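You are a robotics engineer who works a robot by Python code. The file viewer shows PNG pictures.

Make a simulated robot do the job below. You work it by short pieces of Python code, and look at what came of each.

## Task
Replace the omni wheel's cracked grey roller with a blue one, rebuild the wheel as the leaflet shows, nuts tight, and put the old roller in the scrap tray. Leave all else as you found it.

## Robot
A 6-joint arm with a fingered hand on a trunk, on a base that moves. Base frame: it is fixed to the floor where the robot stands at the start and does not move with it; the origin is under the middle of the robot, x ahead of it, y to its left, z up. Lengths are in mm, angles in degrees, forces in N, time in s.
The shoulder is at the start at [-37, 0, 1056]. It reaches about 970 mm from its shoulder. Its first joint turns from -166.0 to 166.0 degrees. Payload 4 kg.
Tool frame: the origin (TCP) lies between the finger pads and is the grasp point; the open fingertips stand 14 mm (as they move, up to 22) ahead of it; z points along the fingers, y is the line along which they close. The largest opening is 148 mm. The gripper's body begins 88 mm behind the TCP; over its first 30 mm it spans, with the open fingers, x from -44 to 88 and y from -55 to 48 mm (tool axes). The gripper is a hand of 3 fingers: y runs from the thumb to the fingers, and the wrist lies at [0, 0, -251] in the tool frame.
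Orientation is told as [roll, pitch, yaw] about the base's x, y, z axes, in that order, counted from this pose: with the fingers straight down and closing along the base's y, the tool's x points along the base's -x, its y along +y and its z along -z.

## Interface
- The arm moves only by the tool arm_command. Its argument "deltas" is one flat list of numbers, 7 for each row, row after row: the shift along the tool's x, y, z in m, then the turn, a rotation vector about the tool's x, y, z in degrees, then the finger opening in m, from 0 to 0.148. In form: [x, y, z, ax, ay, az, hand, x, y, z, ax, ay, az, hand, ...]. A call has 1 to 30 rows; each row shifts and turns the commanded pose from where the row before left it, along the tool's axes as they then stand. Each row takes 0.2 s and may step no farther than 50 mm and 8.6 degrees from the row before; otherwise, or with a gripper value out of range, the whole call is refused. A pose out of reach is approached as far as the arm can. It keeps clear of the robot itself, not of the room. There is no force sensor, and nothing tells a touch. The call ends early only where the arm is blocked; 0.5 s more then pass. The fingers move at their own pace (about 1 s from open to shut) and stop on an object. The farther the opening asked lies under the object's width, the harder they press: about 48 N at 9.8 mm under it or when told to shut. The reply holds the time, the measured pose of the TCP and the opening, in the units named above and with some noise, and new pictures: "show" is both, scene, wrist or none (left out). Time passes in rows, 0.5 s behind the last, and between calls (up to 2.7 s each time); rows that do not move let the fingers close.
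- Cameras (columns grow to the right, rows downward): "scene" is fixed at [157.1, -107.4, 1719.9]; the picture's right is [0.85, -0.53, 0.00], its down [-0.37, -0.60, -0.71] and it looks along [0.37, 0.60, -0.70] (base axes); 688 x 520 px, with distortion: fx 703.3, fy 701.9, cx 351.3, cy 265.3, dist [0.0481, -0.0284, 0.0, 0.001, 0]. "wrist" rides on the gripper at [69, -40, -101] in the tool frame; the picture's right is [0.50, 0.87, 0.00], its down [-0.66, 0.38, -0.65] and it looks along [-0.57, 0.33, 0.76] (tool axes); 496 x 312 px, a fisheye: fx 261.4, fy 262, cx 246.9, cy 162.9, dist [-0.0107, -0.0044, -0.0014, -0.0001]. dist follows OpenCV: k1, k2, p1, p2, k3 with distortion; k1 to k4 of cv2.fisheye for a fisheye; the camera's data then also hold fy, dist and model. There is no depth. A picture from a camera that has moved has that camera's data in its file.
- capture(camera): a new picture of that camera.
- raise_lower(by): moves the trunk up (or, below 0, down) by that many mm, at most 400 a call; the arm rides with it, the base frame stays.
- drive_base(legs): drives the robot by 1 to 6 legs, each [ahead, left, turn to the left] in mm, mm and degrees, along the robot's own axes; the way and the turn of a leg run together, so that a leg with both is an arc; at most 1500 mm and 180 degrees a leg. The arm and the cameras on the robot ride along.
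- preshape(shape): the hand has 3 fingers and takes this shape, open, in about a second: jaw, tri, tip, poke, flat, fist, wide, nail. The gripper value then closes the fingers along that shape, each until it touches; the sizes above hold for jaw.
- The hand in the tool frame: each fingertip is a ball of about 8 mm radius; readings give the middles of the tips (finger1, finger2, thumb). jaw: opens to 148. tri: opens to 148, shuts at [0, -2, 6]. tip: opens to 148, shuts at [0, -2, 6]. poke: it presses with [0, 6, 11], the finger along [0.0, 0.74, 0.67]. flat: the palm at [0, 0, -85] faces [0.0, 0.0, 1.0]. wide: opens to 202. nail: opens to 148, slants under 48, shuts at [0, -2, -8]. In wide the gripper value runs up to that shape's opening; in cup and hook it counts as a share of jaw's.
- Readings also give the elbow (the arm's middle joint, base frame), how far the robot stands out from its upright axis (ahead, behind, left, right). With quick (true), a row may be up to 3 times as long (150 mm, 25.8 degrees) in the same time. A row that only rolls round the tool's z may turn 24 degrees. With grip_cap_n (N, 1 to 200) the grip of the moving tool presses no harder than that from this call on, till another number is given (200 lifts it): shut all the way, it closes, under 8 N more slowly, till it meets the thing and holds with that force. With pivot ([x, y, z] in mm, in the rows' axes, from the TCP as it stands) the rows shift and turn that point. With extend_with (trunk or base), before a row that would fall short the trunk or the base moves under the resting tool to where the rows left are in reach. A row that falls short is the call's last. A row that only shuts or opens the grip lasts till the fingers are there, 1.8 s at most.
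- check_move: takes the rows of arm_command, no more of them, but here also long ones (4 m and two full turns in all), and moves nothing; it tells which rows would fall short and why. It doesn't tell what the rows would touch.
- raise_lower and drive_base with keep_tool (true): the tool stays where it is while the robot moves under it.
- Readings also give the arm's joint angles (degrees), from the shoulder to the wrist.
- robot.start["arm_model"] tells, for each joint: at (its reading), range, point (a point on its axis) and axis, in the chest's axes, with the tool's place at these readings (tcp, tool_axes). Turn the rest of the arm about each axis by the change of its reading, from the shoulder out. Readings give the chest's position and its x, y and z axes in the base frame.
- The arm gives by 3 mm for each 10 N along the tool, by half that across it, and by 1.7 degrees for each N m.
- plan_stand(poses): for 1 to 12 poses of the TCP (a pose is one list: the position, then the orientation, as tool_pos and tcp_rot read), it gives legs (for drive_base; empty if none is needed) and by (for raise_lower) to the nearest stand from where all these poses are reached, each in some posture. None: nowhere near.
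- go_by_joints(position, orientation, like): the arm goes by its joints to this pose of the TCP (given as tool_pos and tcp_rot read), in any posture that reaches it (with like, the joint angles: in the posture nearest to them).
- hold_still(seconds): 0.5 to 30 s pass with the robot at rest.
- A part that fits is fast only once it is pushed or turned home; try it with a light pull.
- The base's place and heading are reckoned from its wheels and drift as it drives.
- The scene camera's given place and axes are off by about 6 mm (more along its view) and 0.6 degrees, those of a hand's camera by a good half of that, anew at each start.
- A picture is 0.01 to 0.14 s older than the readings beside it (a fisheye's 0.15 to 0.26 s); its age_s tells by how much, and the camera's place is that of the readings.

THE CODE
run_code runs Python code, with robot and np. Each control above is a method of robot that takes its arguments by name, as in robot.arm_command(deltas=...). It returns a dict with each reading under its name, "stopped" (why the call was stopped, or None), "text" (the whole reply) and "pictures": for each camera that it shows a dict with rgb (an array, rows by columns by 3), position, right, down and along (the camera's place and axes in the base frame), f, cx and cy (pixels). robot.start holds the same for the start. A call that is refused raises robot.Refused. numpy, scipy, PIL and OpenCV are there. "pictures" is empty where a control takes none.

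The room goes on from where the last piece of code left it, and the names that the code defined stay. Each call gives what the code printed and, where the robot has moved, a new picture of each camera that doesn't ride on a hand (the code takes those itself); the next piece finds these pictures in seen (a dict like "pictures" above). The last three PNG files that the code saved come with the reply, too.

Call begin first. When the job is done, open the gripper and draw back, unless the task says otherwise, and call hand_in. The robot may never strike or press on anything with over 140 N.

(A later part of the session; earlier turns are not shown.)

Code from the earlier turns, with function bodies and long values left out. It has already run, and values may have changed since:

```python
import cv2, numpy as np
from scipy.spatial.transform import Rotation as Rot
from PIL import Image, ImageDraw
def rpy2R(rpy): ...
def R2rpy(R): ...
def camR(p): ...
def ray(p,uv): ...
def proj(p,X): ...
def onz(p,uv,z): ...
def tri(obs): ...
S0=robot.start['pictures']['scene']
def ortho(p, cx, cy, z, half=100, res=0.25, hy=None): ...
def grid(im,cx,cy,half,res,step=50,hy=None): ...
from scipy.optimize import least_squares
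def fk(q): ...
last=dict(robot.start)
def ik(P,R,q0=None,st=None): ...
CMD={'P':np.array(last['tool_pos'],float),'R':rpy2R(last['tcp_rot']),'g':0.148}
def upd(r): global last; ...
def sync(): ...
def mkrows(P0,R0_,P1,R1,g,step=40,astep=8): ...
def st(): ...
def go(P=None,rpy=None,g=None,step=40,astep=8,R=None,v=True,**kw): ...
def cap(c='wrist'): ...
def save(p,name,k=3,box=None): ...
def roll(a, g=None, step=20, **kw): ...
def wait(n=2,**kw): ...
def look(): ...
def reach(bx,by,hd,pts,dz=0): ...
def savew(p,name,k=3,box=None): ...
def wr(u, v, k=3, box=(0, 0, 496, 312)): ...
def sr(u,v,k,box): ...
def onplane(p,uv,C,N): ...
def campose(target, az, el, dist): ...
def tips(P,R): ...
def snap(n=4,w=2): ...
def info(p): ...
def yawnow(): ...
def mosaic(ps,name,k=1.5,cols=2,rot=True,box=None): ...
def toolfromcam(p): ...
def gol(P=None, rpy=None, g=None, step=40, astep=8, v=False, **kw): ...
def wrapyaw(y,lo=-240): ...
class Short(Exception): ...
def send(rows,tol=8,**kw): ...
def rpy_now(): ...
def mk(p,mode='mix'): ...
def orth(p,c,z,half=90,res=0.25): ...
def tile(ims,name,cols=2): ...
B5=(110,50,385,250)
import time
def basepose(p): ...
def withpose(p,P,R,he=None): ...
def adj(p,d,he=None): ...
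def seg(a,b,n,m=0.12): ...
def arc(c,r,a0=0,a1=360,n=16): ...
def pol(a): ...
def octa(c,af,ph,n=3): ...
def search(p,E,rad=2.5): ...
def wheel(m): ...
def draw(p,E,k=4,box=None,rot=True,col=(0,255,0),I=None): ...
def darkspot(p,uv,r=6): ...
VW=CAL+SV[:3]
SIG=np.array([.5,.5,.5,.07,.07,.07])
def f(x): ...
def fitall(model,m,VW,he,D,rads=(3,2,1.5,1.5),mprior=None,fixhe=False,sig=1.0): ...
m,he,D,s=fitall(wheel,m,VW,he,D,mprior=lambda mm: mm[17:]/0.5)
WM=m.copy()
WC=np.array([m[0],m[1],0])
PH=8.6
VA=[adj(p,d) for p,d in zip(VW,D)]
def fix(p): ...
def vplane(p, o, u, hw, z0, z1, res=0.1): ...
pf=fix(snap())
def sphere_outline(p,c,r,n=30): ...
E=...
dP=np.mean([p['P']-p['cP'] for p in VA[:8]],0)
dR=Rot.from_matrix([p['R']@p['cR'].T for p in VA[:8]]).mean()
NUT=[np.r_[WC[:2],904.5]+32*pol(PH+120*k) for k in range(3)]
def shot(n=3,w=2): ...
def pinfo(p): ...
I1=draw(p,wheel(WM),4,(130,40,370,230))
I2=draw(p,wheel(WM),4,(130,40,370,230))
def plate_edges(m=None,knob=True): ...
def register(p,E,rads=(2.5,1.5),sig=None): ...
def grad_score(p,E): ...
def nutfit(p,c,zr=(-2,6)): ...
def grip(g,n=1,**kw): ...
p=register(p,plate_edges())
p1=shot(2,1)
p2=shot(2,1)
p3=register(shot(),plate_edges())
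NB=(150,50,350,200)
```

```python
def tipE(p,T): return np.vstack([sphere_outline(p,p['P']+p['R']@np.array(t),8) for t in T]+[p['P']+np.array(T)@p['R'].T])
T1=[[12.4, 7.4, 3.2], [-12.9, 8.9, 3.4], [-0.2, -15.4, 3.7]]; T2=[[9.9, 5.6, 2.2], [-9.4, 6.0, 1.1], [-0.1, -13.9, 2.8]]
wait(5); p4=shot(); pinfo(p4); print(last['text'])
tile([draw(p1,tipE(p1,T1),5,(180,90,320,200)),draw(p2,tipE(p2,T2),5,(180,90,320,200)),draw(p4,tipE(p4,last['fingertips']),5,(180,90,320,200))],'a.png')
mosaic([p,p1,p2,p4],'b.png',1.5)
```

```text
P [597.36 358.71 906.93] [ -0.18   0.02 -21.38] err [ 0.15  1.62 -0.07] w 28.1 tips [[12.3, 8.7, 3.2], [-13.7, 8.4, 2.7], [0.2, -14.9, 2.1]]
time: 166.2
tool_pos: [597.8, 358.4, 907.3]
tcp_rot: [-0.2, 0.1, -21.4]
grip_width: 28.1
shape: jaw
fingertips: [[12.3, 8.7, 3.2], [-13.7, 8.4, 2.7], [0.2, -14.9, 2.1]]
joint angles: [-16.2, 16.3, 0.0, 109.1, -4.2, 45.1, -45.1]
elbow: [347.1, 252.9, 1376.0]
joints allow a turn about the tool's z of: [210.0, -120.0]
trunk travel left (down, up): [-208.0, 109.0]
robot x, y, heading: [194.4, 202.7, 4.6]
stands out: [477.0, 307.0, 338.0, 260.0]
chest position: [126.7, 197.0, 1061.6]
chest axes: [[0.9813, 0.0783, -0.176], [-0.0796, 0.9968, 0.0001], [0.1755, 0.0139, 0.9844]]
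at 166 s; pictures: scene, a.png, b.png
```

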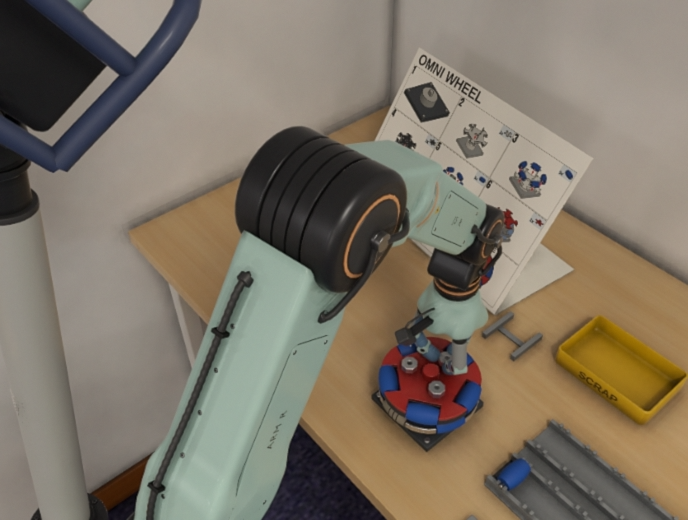

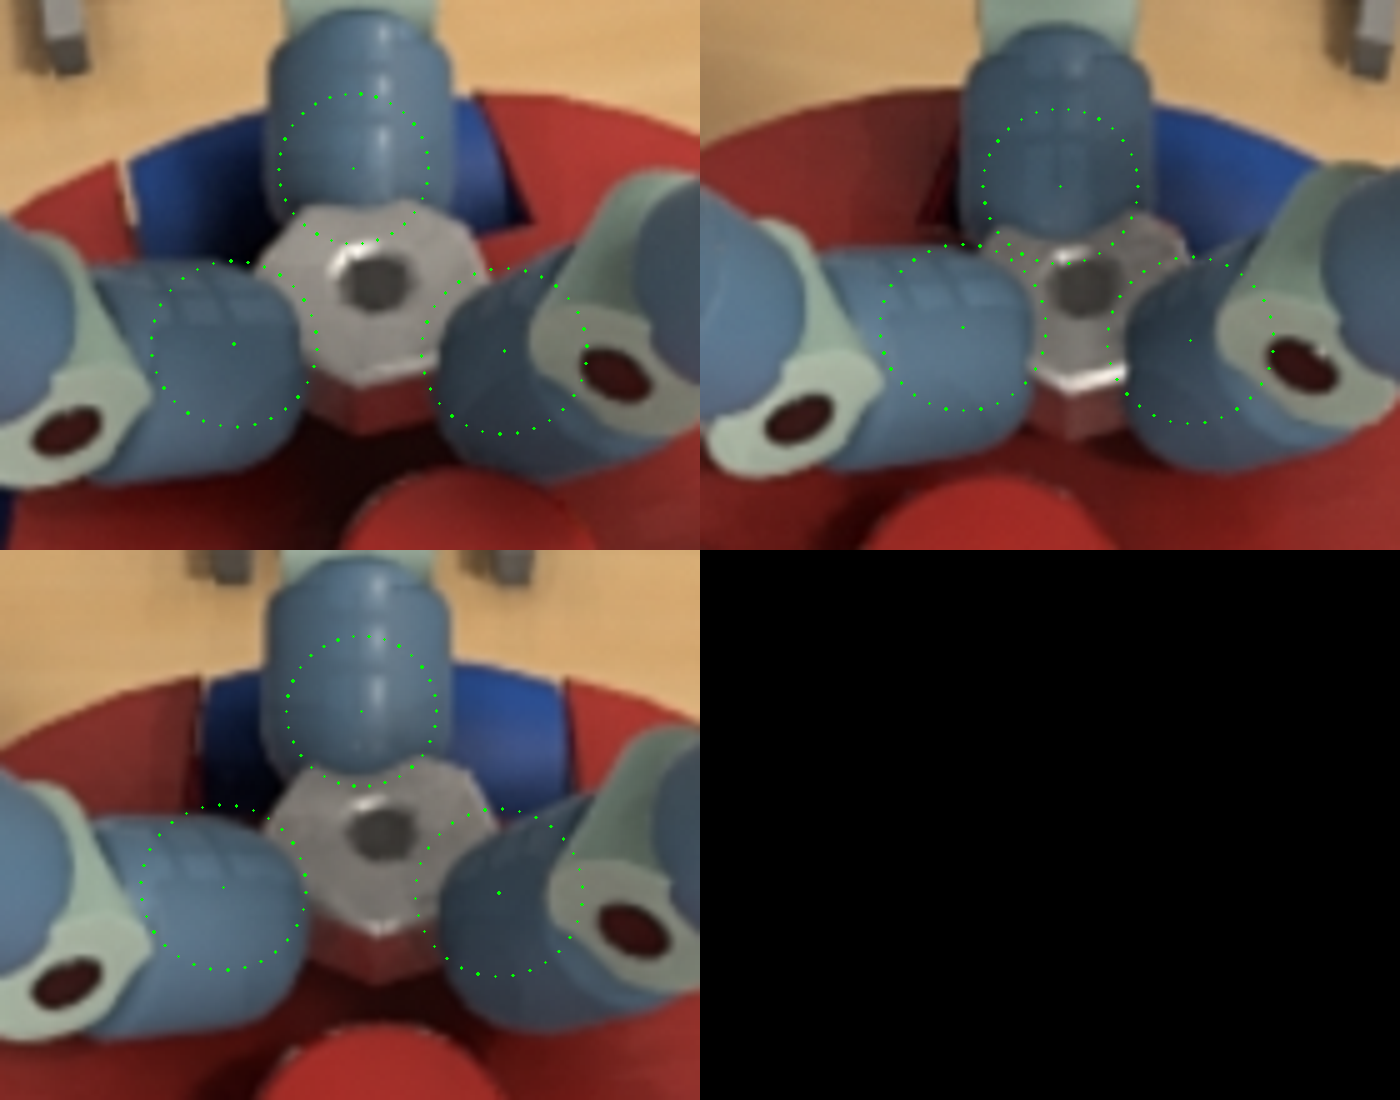

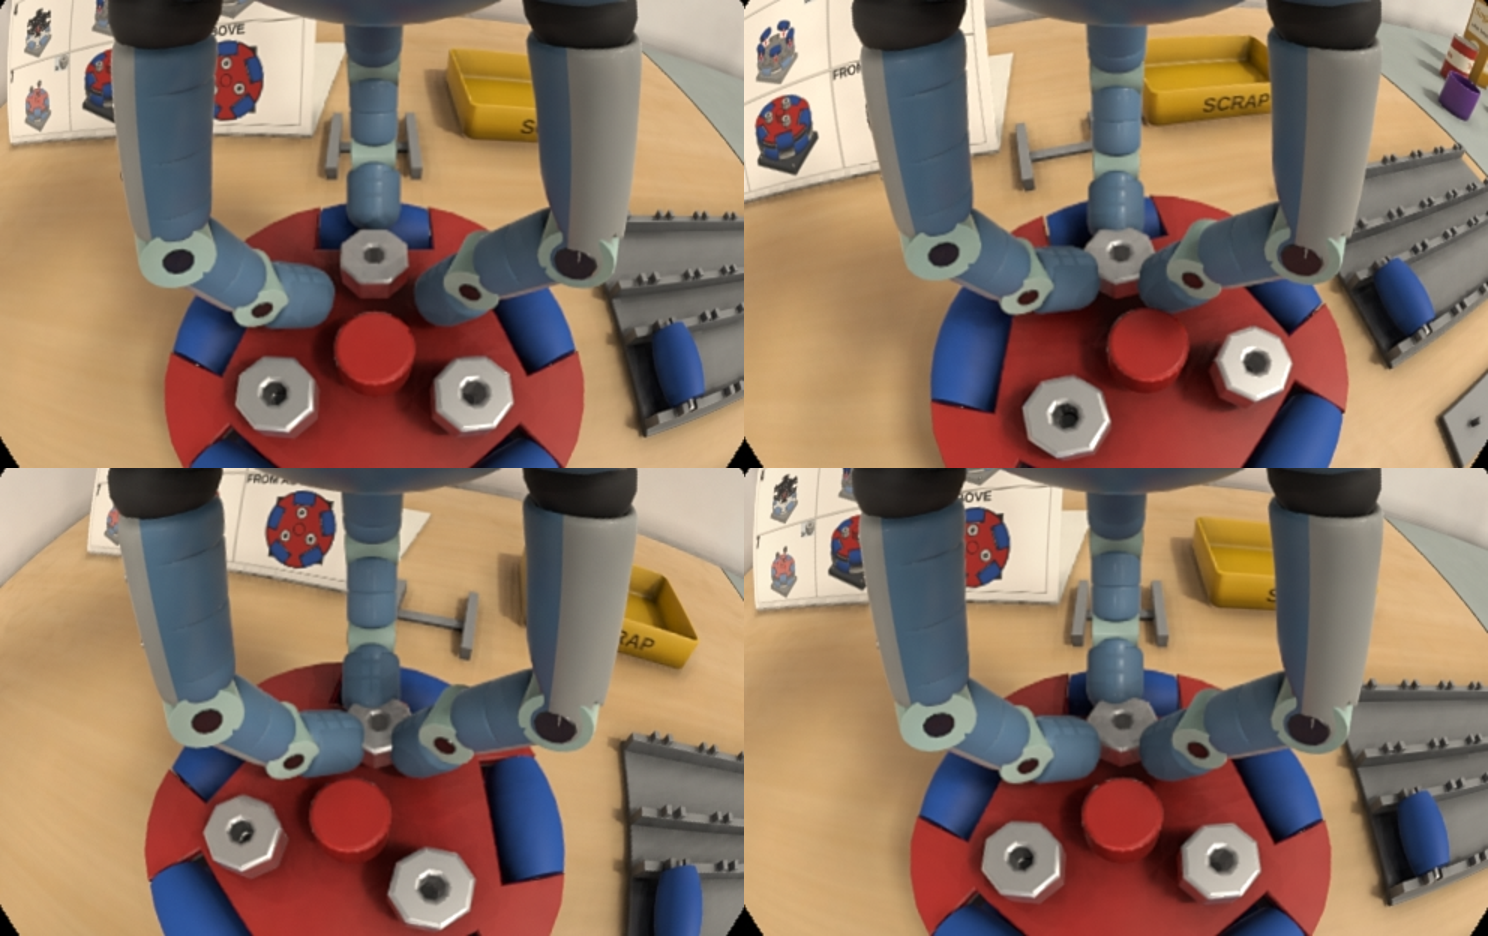

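```python
for g in (35,40,46):
    grip(g); print(g,last['time'],last['grip_width'],last['fingertips'],last['tool_pos'])
grip(32); print(32,last['time'],last['grip_width'],last['fingertips'],last['tool_pos'])
p3=register(shot(),plate_edges()); pinfo(p3); print(p3['d'],nutfit(p3,NUT[0]))
draw(p3,wheel(WM),4,(130,40,370,230)).save('a.png')
```

```text
35 167.1 34.0 [[21.8, 13.7, 6.0], [-21.5, 11.5, 6.7], [-0.1, -25.5, 5.7]] [597.0, 359.7, 908.0]
40 168.0 40.8 [[23.8, 13.1, 6.3], [-23.4, 14.5, 5.6], [-0.2, -27.9, 5.2]] [597.1, 358.2, 909.3]
46 168.7 46.0 [[26.3, 14.5, 6.1], [-25.0, 14.9, 5.7], [-0.2, -30.0, 6.2]] [596.2, 358.8, 909.0]
32 170.0 30.6 [[23.8, 12.5, 7.1], [-20.9, 12.0, 6.5], [0.2, -24.8, 7.3]] [596.2, 356.9, 907.8]
P [596.02 358.76 907.47] [ -0.2   -0.01 -21.33] err [-1.19  1.67  0.47] w 31.8 tips [[21.1, 11.6, 6.2], [-20.9, 12.0, 6.5], [1.1, -23.7, 5.5]]
[-0.76  1.2   0.43 -0.    0.01  0.02] (np.float32(9.341283), np.float64(903.75), np.float64(21.0))
at 171 s; pictures: scene, a.png
```

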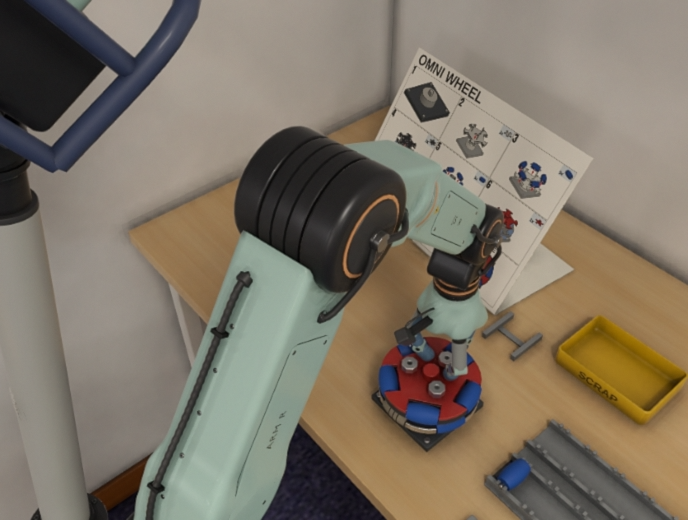

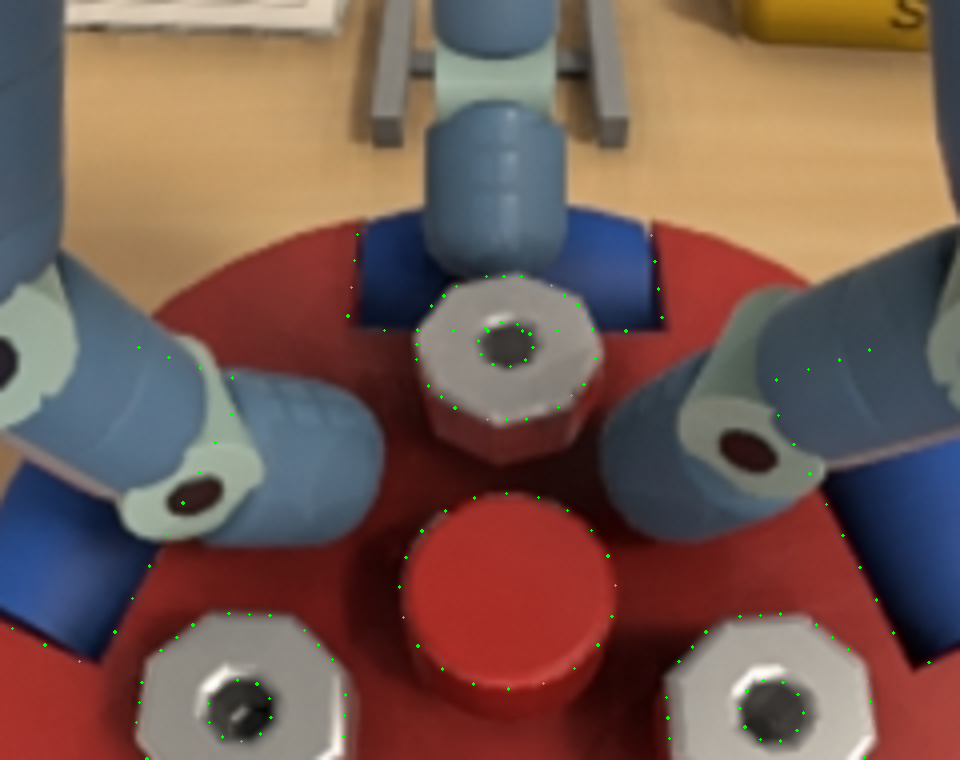

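```python
grip(36)
for z in (925,940,925,906):
    gol(np.r_[NUT[0][:2],z],step=10); p=shot(2); q=register(p,plate_edges()); print(z,'err',p['P']-p['cP'],'reg err',q['P']-p['cP'],R2rpy(q['R']),last['chest position'])
```

```text
925 err [-0.25 -0.18  0.54] reg err [-0.69  1.25  0.77] [ -0.22   0.02 -21.34] [126.6, 197.1, 1061.6]
940 err [-0.49  1.59 -0.05] reg err [-0.28  2.2   0.25] [ -0.23   0.   -21.31] [126.6, 197.1, 1061.6]
925 err [-1.4   1.99  0.69] reg err [-1.33  2.35  0.66] [ -0.18  -0.04 -21.27] [126.6, 197.1, 1061.6]
906 err [-2.35  2.24  1.21] reg err [-1.96  2.29  0.9 ] [ -0.25  -0.12 -21.35] [126.3, 197.1, 1061.6]
at 177 s; pictures: scene
```

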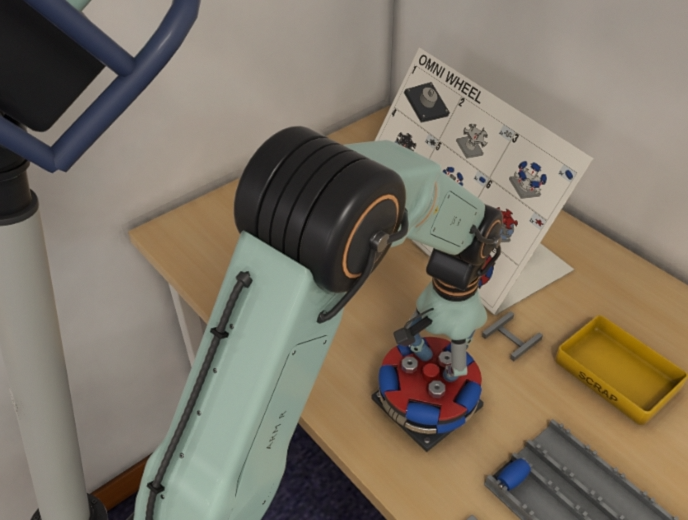

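```python
gol(np.r_[NUT[0][:2],930])
for off in [(0,25),(0,-25),(25,0),(-25,0),(0,25),(0,-25)]:
    gol(np.r_[NUT[0][:2]+off,930]); gol(np.r_[NUT[0][:2],930]); p=shot(2); q=register(p,plate_edges(),(4,2.5,1.5)); print(off,'err',p['P']-p['cP'],'reg err',q['P']-p['cP'],R2rpy(q['R']),last['chest position'])
```

```text
(0, 25) err [-1.61  0.77 -0.62] reg err [-1.43  1.   -0.5 ] [ -0.2   -0.01 -21.29] [126.6, 197.1, 1061.6]
(0, -25) err [ 0.37  0.86 -1.45] reg err [ 0.54  1.15 -1.89] [ -0.19  -0.03 -21.29] [126.6, 197.1, 1061.6]
(25, 0) err [ 1.78 -0.67 -1.06] reg err [ 0.75  0.43 -0.82] [ -0.19  -0.04 -21.34] [126.6, 197.1, 1061.6]
(-25, 0) err [ 0.63  1.22 -0.5 ] reg err [-0.11  1.23  0.03] [ -0.23  -0.04 -21.3 ] [126.5, 197.1, 1061.6]
(0, 25) err [ 0.36  0.82 -0.4 ] reg err [0.38 1.67 0.04] [ -0.22  -0.   -21.31] [126.6, 197.2, 1061.6]
(0, -25) err [0.96 1.01 0.  ] reg err [0.22 1.83 0.12] [ -0.23   0.01 -21.31] [126.6, 197.1, 1061.6]
at 188 s; pictures: scene
```

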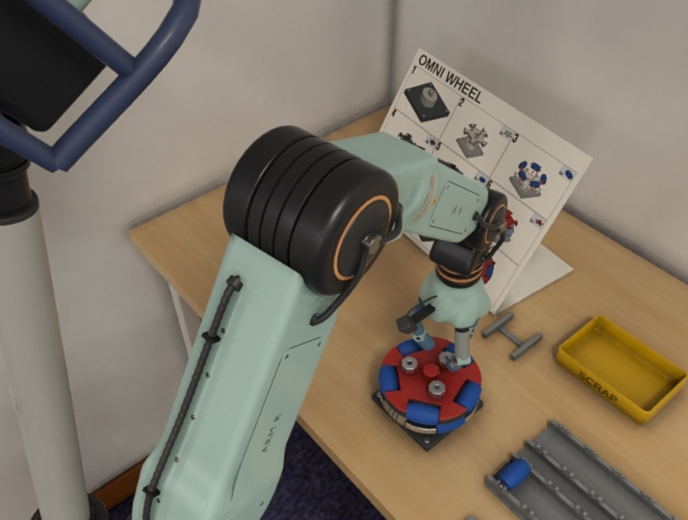

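```python
def servo(P,E=None,tol=0.5,it=4,v=False,n=2,rads=(4,2.5,1.5),zfix=True):
    P=np.array(P,float)
    for i in range(it):
        p=shot(n,1); q=register(p,E,rads) if E is not None else p
        e=q['P']-P
        if v: print('servo',e)
        CMD['P']=q['P'].copy()
        if np.abs(e[:2]).max()<tol and abs(e[2])<tol*1.6: break
        if i<it-1: gol(P)
    return q
PE=plate_edges()
gol(np.r_[NUT[0][:2],912],step=10); servo(np.r_[NUT[0][:2],912],PE,v=True); gol(np.r_[NUT[0][:2],905.5]); q=servo(np.r_[NUT[0][:2],905.5],PE,v=True); print(last['fingertips'])
ims=[]
for i in range(2):
    roll(-15,step=15); grip(10,1,grip_cap_n=15); print(last['time'],last['grip_width'],last['fingertips'])
    roll(30,step=10); print(last['time'],last['grip_width'],last['fingertips']); ims.append(shot(1,1))
    grip(36); print(last['time'],last['grip_width'],last['fingertips'])
    roll(-15,step=15); q=register(shot(2,1),PE,(4,2.5,1.5)); print(q['P']-NUT[0],nutfit(q,NUT[0])); ims.append(q)
mosaic(ims,'a.png',3.5,2,box=NB)
```

```text
servo [-0.75  0.    0.34]
servo [-0.14  0.93 -0.64]
servo [ 0.16 -0.57  0.62]
servo [ 0.78  0.42 -1.33]
servo [-1.16  0.03  1.16]
servo [ 0.13 -0.39  0.69]
[[23.4, 12.8, 6.1], [-19.6, 12.1, 5.0], [0.6, -26.2, 6.5]]
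195.5 18.4 [[13.6, 8.4, 5.4], [-14.8, 7.8, 4.7], [-0.6, -16.0, 4.4]]
196.6 18.3 [[14.6, 6.6, 6.3], [-14.8, 7.8, 4.7], [-0.6, -16.0, 4.4]]
198.4 38.0 [[22.8, 12.6, 5.8], [-22.2, 12.9, 3.5], [-0.5, -25.9, 5.6]]
[0.76 0.68 3.44] (np.float32(5.4858055), np.float64(903.25), np.float64(33.0))
201.7 26.4 [[12.7, 8.3, 2.8], [-13.1, 8.3, 2.5], [-0.9, -18.1, 5.0]]
202.7 25.0 [[14.1, 8.0, 2.9], [-13.1, 7.5, 3.5], [-0.9, -18.1, 5.0]]
204.2 35.4 [[21.5, 12.5, 5.0], [-20.2, 12.4, 4.7], [-0.1, -25.0, 6.2]]
[0.52 0.42 2.63] (np.float32(4.0992904), np.float64(904.75), np.float64(36.0))
at 206 s; pictures: scene, a.png
```

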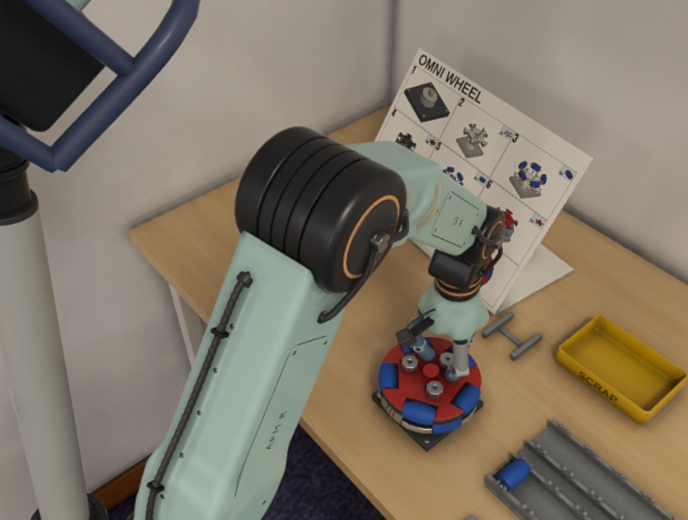

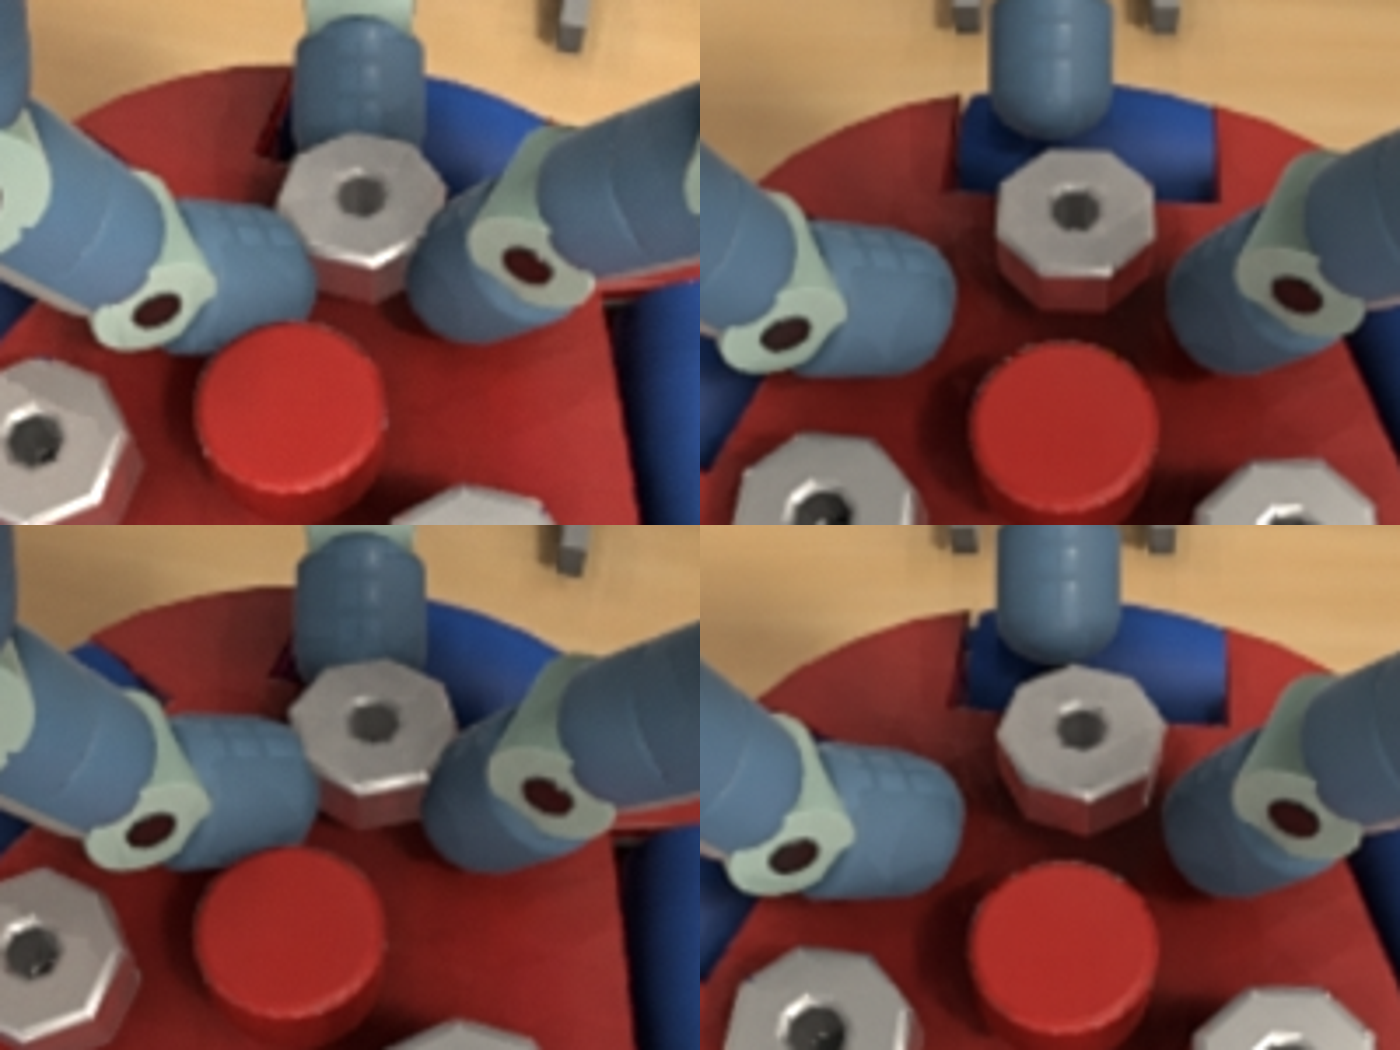

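```python
gol(np.r_[NUT[0][:2],930],step=10); gol([565,352,960],g=120); p=shot(); 
sc=cap('scene')
b=(360,320,500,460)
tile([Image.fromarray(S0['rgb']).crop(b).resize((700,700),Image.BICUBIC),Image.fromarray(sc['rgb']).crop(b).resize((700,700),Image.BICUBIC)],'b.png')
draw(p,wheel(WM),5,(120,0,380,190)).save('a.png')
```

```text
at 208 s; pictures: scene, b.png, a.png
```

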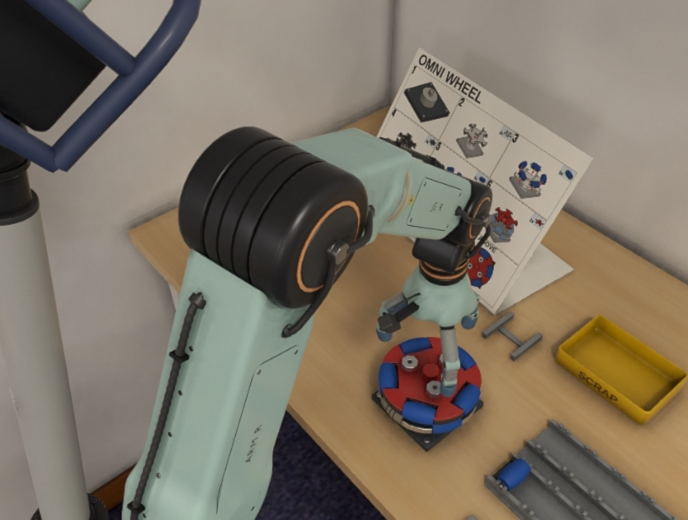

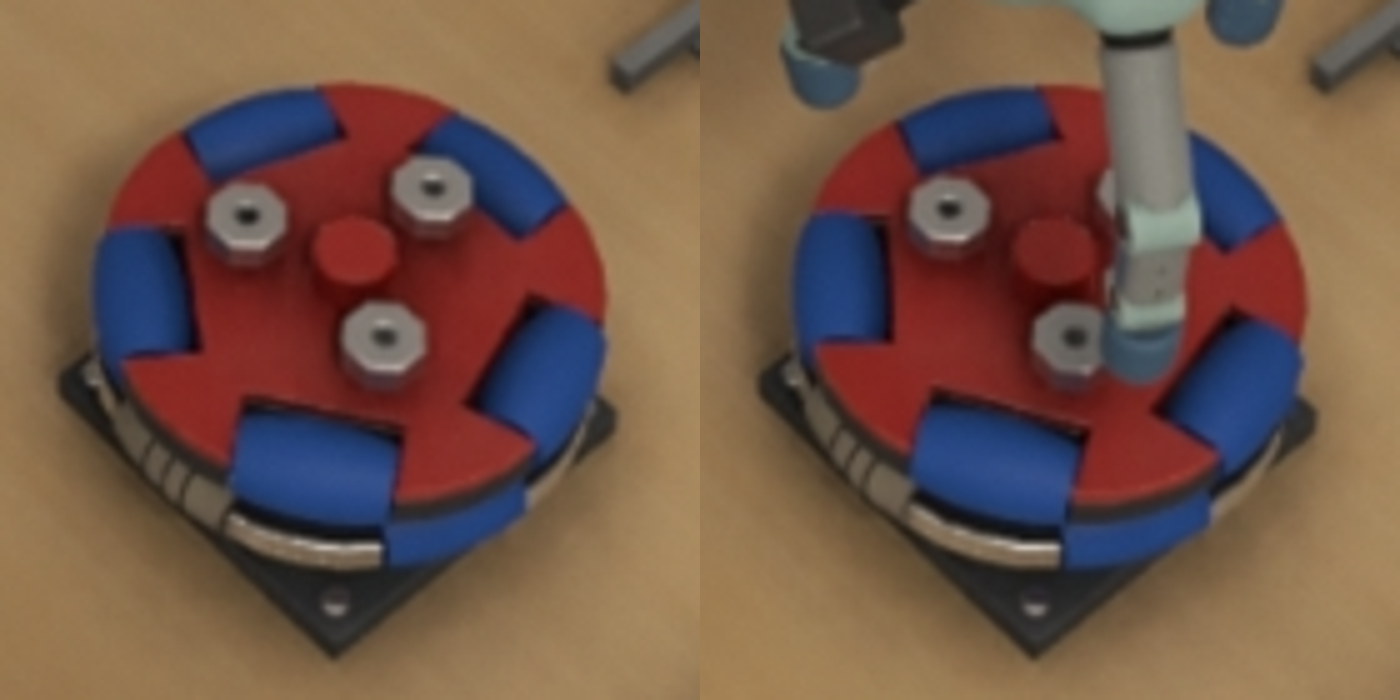

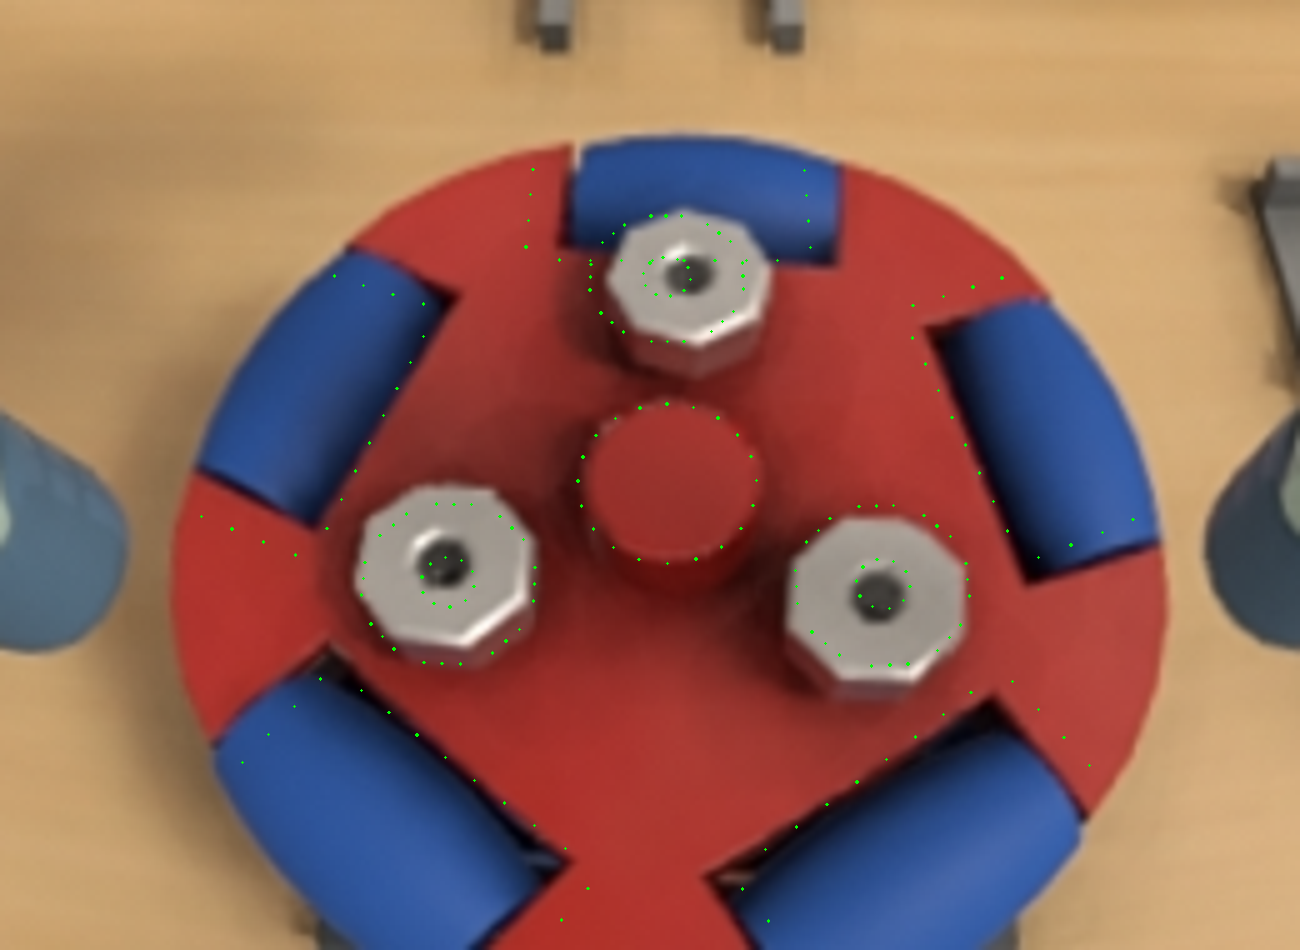

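```python
def rotE(E,a,c=None):
    c=WC if c is None else c
    Rz=Rot.from_euler('z',a,degrees=True).as_matrix(); o=np.r_[c[:2],0]
    return np.c_[(E[:,:3]-o)@Rz.T+o,E[:,3:]@Rz.T]
SIG2=np.array([1,1,1,.07,.07,.07])
def wreg(p,E0,a0=0,span=8,rads=(3,2,1.5)):
    # E0: edges with the wheel at angle 0 (start); returns view with corrected pose and wheel angle
    a=max((grad_score(p,rotE(E0,a)),a) for a in np.arange(a0-span,a0+span+.01,0.5))[1] if span else a0
    x=np.r_[np.zeros(6),a]
    for rad in rads:
        t,nr,w=search(adj(p,x[:6]),rotE(E0,x[6]),rad)
        def f(x):
            e=((proj(adj(p,x[:6]),rotE(E0,x[6])[:,:3])-t)*nr).sum(1); return np.r_[x[:6]/SIG2,w*np.sign(e)*np.sqrt(np.log1p((e/0.6)**2))]
        x=least_squares(f,x).x
    q=adj(p,x[:6]); q['d']=x[:6]; q['a']=x[6]; return q
PE=np.vstack([plate_edges()]+[arc(np.r_[WC[:2],WM[2]-0.5],74.5,PH+72*k+21,PH+72*k+51,4) for k in range(5)])
q=wreg(p,PE); WA=q['a']; print(q['d'],WA)
def stud(k,z=904.5,a=None): return np.r_[WC[:2],z]+32*pol(PH+(WA if a is None else a)+120*k)
for k in range(3): print(nutfit(q,stud(k)))
draw(q,np.vstack([rotE(PE,WA)]+[arc(stud(k),3.45) for k in range(3)]),5,(120,0,380,190)).save('a.png')
```

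```text
[-0.31  0.54 -0.11  0.01 -0.01 -0.  ] -4.790744834565172
(np.float32(11.019851), np.float64(904.0), np.float64(36.0))
(np.float32(11.342233), np.float64(904.25), np.float64(3.0))
(np.float32(10.0016575), np.float64(904.25), np.float64(1.5))
at 208 s; pictures: a.png
```

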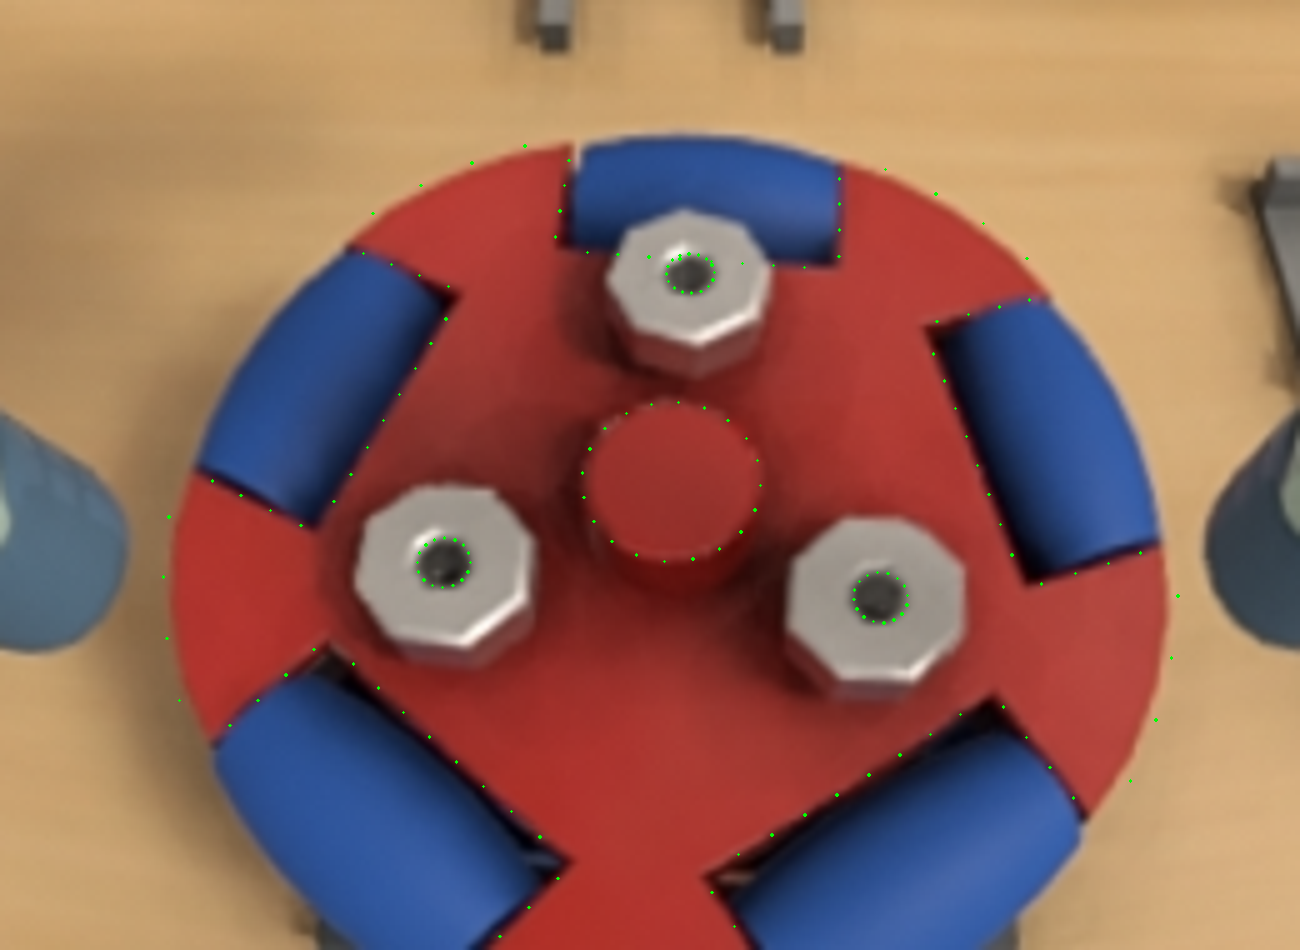

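```python
PE=np.vstack([plate_edges()]+[arc(np.r_[WC[:2],WM[2]-0.5],73.4,PH+72*k+21,PH+72*k+51,4) for k in range(5)])
def wlook(E=None,n=2,w=1,span=5):
    global WA
    q=wreg(shot(n,w),PE if E is None else E,WA,span); WA=q['a']; CMD['P']=q['P'].copy(); return q
def yaw0(): return -21.4+WA
def rowto(P,yaw,g,P0,R0_):
    R1=rpy2R([0,0,yaw]); return list(R0_.T@(np.array(P)-P0)/1000)+list(np.degrees(Rot.from_matrix(R0_.T@R1).as_rotvec()))+[g/1000],np.array(P,float),R1
def path(wps,**kw):
    # waypoints (P,yaw,g), one row each
    P,R=CMD['P'],CMD['R']; rows=[]
    for w in wps:
        r,P,R=rowto(*w,P,R); rows.append(r)
    return send(rows,**kw)
def stroke(k,zg,sgn=1,half=15,cap=10,up=2.5,yc=None,n=4,go_=36,gc=10):
    s=stud(k); yc=yaw0() if yc is None else yc
    Pu=np.r_[s[:2],zg+up]; Pg=np.r_[s[:2],zg]; a0=yc-sgn*half; a1=yc+sgn*half
    y=rpy_now()[2]
    path([(Pu,y+(a0-y)*i/3,go_) for i in (1,2,3)]+[(Pg,a0,go_)])
    grip(gc,1,grip_cap_n=cap); w=(last['grip_width'],np.mean([np.hypot(*t[:2]) for t in last['fingertips']]),np.mean([t[2] for t in last['fingertips']]))
    path([(Pg,a0+(a1-a0)*i/n,gc) for i in range(1,n+1)])
    grip(go_)
    path([(Pu,a1,go_)]+[(Pu,a1+(yc-a1)*i/2,go_) for i in (1,2)])
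    return np.array(w)
gol(stud(0,925),[0,0,yaw0()],g=36); wlook(); gol(stud(0,911),step=8); q=wlook(); nz=904.5; ph=36; tot=77
for i in range(10):
    w=stroke(0,nz+3.5); q=wlook(); sc_,z,ph2=nutfit(q,stud(0,nz),(-1.5,2.5)); d=(ph2-ph-30+22.5)%45-22.5+30; tot+=d; ph=ph2; nz=max(nz,z)
    print(i,'grip',w,'WA %.1f'%WA,'off',q['P']-stud(0),'nut z',z,'turn',d,tot,'sc %.1f'%sc_)
draw(q,rotE(PE,WA),4,(130,40,370,230)).save('a.png')
```

```text
0 grip [22.   17.55  5.67] WA -4.9 off [0.63 0.03 5.51] nut z 904.25 turn 27.0 104.0 sc 9.7
1 grip [16.5  16.54  5.7 ] WA -4.3 off [0.44 0.01 5.86] nut z 904.25 turn 31.5 135.5 sc 9.9
2 grip [21.3  17.4   5.87] WA -4.6 off [-0.35  0.65  6.1 ] nut z 904.25 turn 24.0 159.5 sc 9.3
3 grip [22.9 17.   5.2] WA -4.7 off [0.58 0.2  6.39] nut z 904.25 turn 27.0 186.5 sc 9.8
4 grip [19.   17.13  5.  ] WA -4.2 off [ 0.08 -0.47  5.84] nut z 904.5 turn 31.5 218.0 sc 9.9
5 grip [21.   16.91  5.13] WA -4.6 off [-0.76 -0.29  5.58] nut z 904.5 turn 27.0 245.0 sc 10.1
6 grip [23.4  17.32  4.87] WA -4.3 off [0.16 0.36 6.8 ] nut z 904.5 turn 27.0 272.0 sc 9.7
7 grip [20.4  17.07  4.87] WA -4.5 off [-0.37 -0.1   5.55] nut z 904.75 turn 30.0 302.0 sc 10.0
8 grip [20.   17.17  5.7 ] WA -4.4 off [0.28 0.2  6.15] nut z 904.75 turn 28.5 330.5 sc 9.5
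9 grip [21.2  17.13  4.97] WA -3.8 off [ 0.94 -0.75  6.82] nut z 904.75 turn 28.5 359.0 sc 9.8
at 277 s; pictures: scene, a.png
```

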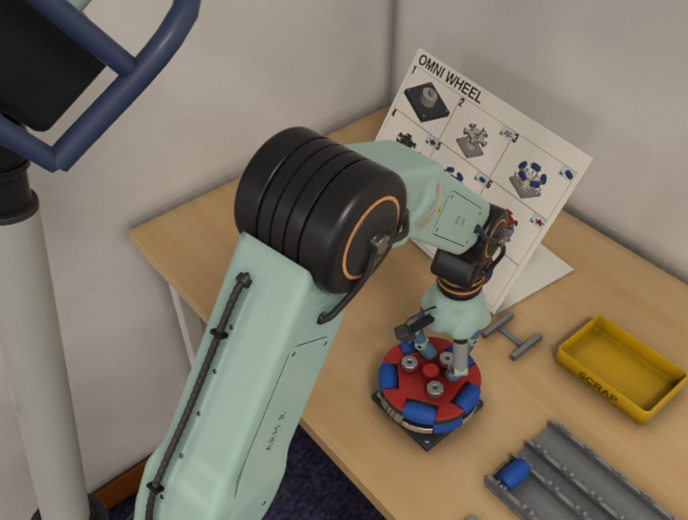

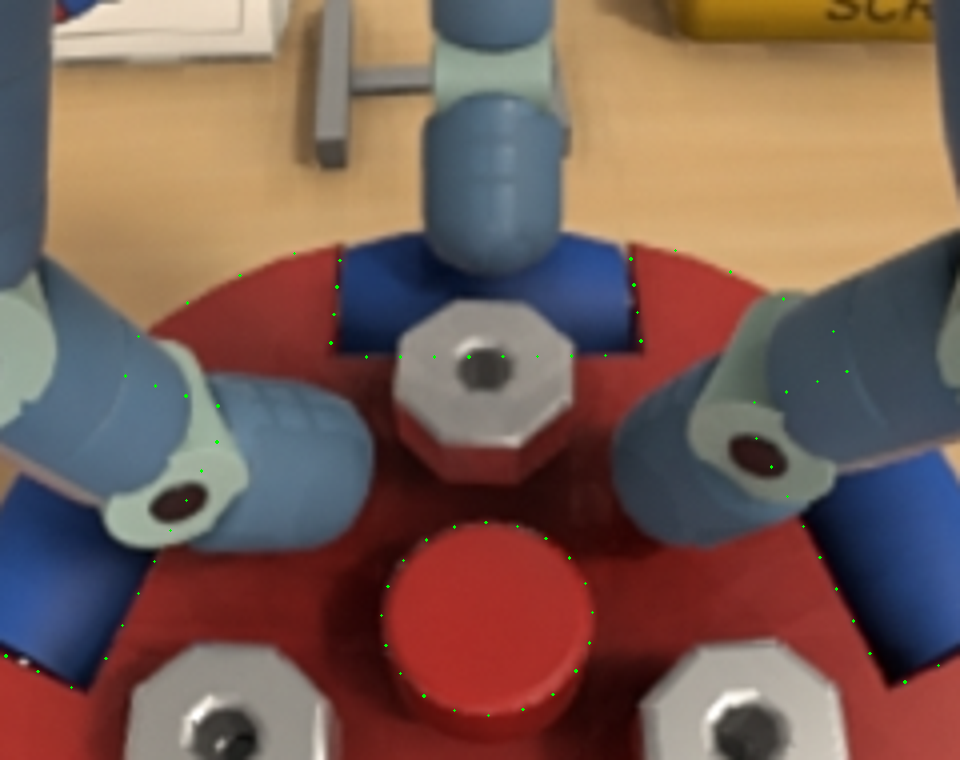

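```python
def nutfit2(p,c,zr=(-1.5,2.5)):
    s,z,ph=nutfit(p,c,zr); x=np.array([0,0,z,ph])
    mod=lambda x: np.vstack([octa(np.r_[c[:2]+x[:2],x[2]],22.1,x[3],4),arc(np.r_[c[:2]+x[:2],x[2]],3.45,n=10)])
    t,nr,w=search(p,mod(x),1.2)
    def f(x):
        e=((proj(p,mod(x)[:,:3])-t)*nr).sum(1); return np.r_[x[:2]/0.02,w*np.sign(e)*np.sqrt(np.log1p((e/0.6)**2))]
    x=least_squares(f,x).x
    return s,x[2],x[3]
NS={0:dict(z=904.75,ph=ph,tot=tot)}
def run(k,N,sgn=1,**kw):
    S=NS[k]; t0=time.time()
    for i in range(N):
        w=stroke(k,S['z']+3.5,sgn,**kw); q=wlook(); sc_,z,ph2=nutfit2(q,stud(k,S['z'])); ex=sgn*(2*kw.get('half',15)-12)
        d=(ph2-S['ph']-ex+22.5)%45-22.5+ex; S['tot']+=d; S['ph']=ph2; S['z']=0.5*S['z']+0.5*z
        print(i,'grip',w.round(1),'WA %.1f'%WA,'off',(q['P']-stud(k,S['z'])).round(1),'z %.2f turn %.0f tot %.0f sc %.1f'%(z,d,S['tot'],sc_))
        if sc_<7: print('poor fit'); break
    print('wall',time.time()-t0); return q
q=run(0,20)
draw(q,rotE(PE,WA),4,(130,40,370,230)).save('a.png')
```

```text
0 grip [20.4 17.1  5.4] WA -3.4 off [-1.5  0.   5.7] z 904.94 turn 23 tot 382 sc 9.4
1 grip [20.3 16.9  5.3] WA -2.9 off [ 0.4 -0.9  5.9] z 904.86 turn 25 tot 407 sc 9.6
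2 grip [21.4 17.5  4.8] WA -3.0 off [ 0.6 -0.   5.8] z 905.06 turn 30 tot 437 sc 9.4
3 grip [21.8 17.1  4.8] WA -2.0 off [-0.4 -0.3  5.8] z 905.20 turn 29 tot 466 sc 9.9
4 grip [21.2 17.3  5.9] WA -1.6 off [-0.3 -0.3  6.4] z 905.12 turn 30 tot 495 sc 9.8
5 grip [22.4 17.3  5.2] WA -1.6 off [ 0.7 -0.2  5.1] z 905.39 turn 28 tot 523 sc 9.3
6 grip [16.9 17.4  6.3] WA -1.7 off [0.1 0.3 6.6] z 905.46 turn 32 tot 555 sc 9.5
7 grip [19.9 16.8  5.2] WA -1.6 off [-0.1 -0.7  5.5] z 905.42 turn 31 tot 586 sc 9.6
8 grip [20.7 17.3  5.4] WA -1.4 off [-0.3  0.4  6.2] z 905.58 turn 28 tot 614 sc 9.7
9 grip [21.9 17.7  5.6] WA -1.4 off [-0.1  0.   5.6] z 905.69 turn 26 tot 640 sc 9.8
10 grip [19.5 17.   5.8] WA -1.5 off [ 0.1 -0.1  6.2] z 905.73 turn 32 tot 672 sc 9.8
11 grip [21.4 16.8  5.2] WA -1.0 off [-0.9  0.4  6.1] z 905.71 turn 27 tot 699 sc 9.6
12 grip [16.7 16.6  6. ] WA -0.3 off [ 0.8 -0.9  6. ] z 905.89 turn 26 tot 725 sc 9.7
13 grip [20.1 16.8  5.3] WA -0.2 off [-0.1  0.1  5.4] z 905.94 turn 28 tot 753 sc 9.5
14 grip [23.  16.7  4.8] WA 0.2 off [ 0.4 -0.   5.9] z 906.01 turn 28 tot 781 sc 9.5
15 grip [17.2 17.2  5.7] WA 0.2 off [-0.4 -0.4  6.4] z 906.07 turn 31 tot 812 sc 9.5
16 grip [20.2 16.9  4.7] WA 0.2 off [0.2 0.3 5.6] z 906.14 turn 29 tot 841 sc 9.3
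17 grip [21.1 17.4  4.9] WA 0.1 off [-0.6 -0.   6.4] z 906.29 turn 28 tot 869 sc 9.6
18 grip [19.6 17.3  5.9] WA 0.3 off [0.9 0.5 6.6] z 906.37 turn 28 tot 897 sc 9.5
19 grip [21.3 16.4  4.9] WA -0.9 off [-0.4  0.7  5.2] z 906.45 turn 27 tot 924 sc 9.3
wall 346.5161657333374
at 404 s; pictures: scene, a.png
```

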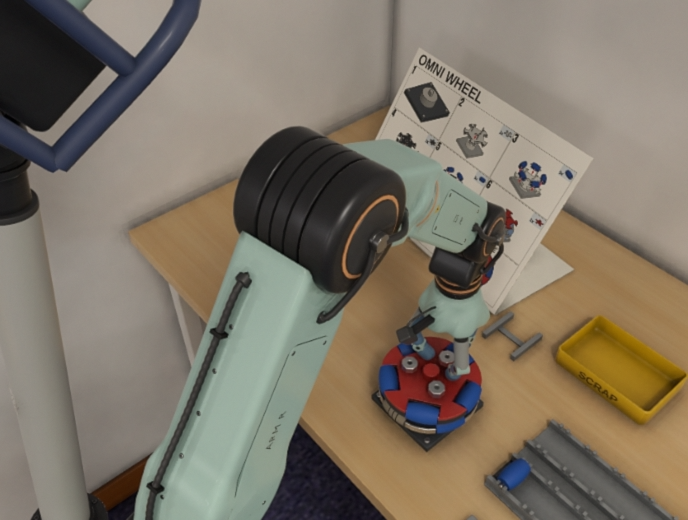

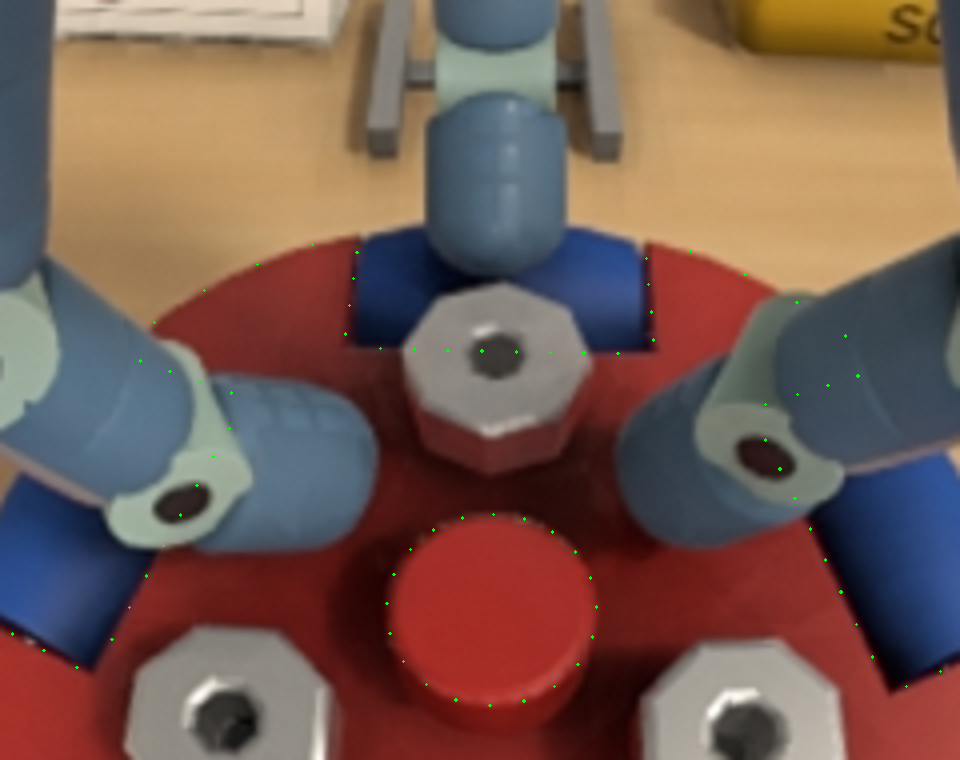

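```python
S=NS[0]; t0=time.time()
gol(stud(0,S['z']+17),step=8); grip(16); q=wlook(); print(time.time()-t0)
gol(stud(0,S['z']+17))
for dz in (13,11.5,10):
    gol(stud(0,S['z']+dz)); q=wlook(); print(dz,(q['P']-stud(0,S['z'])).round(1),last['grip_width'],last['fingertips'])
p1=q
roll(20,step=10); p2=wlook(); print((p2['P']-stud(0,S['z'])).round(1),last['grip_width'],last['fingertips'])
roll(40,step=10); p3=wlook(); print((p3['P']-stud(0,S['z'])).round(1),last['grip_width'],last['fingertips'],WA)
gol(stud(0,S['z']+19)); grip(36); p4=wlook(); print(S,nutfit2(p4,stud(0,S['z'])))
mosaic([p1,p2,p3,p4],'a.png',3.5,2,box=NB)
```

```text
3.607567548751831
13 [ 0.8  0.1 13.9] 14.4 [[14.3, 8.0, 6.0], [-14.0, 7.8, 5.9], [-0.1, -16.2, 6.2]]
11.5 [ 0.7  0.3 12.5] 17.9 [[14.6, 9.0, 4.6], [-14.0, 7.8, 5.9], [0.2, -15.5, 5.4]]
10 [ 0.4  0.3 11.2] 18.7 [[12.5, 7.9, 5.4], [-13.5, 8.0, 4.9], [0.5, -15.0, 5.0]]
[-0.2  0.6 11.7] 17.8 [[12.1, 7.5, 4.6], [-11.7, 7.7, 5.0], [0.5, -15.0, 5.0]]
[-0.7  0.8 11.8] 18.5 [[11.9, 7.1, 3.4], [-11.7, 7.7, 5.0], [0.5, -15.0, 5.0]] -1.0162489492180091
{'z': np.float64(906.3610301566382), 'ph': np.float64(27.86893988639996), 'tot': np.float64(923.8689398864)} (np.float32(9.368), np.float64(906.8971598580498), np.float64(34.76414742259362))
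at 415 s; pictures: scene, a.png
```

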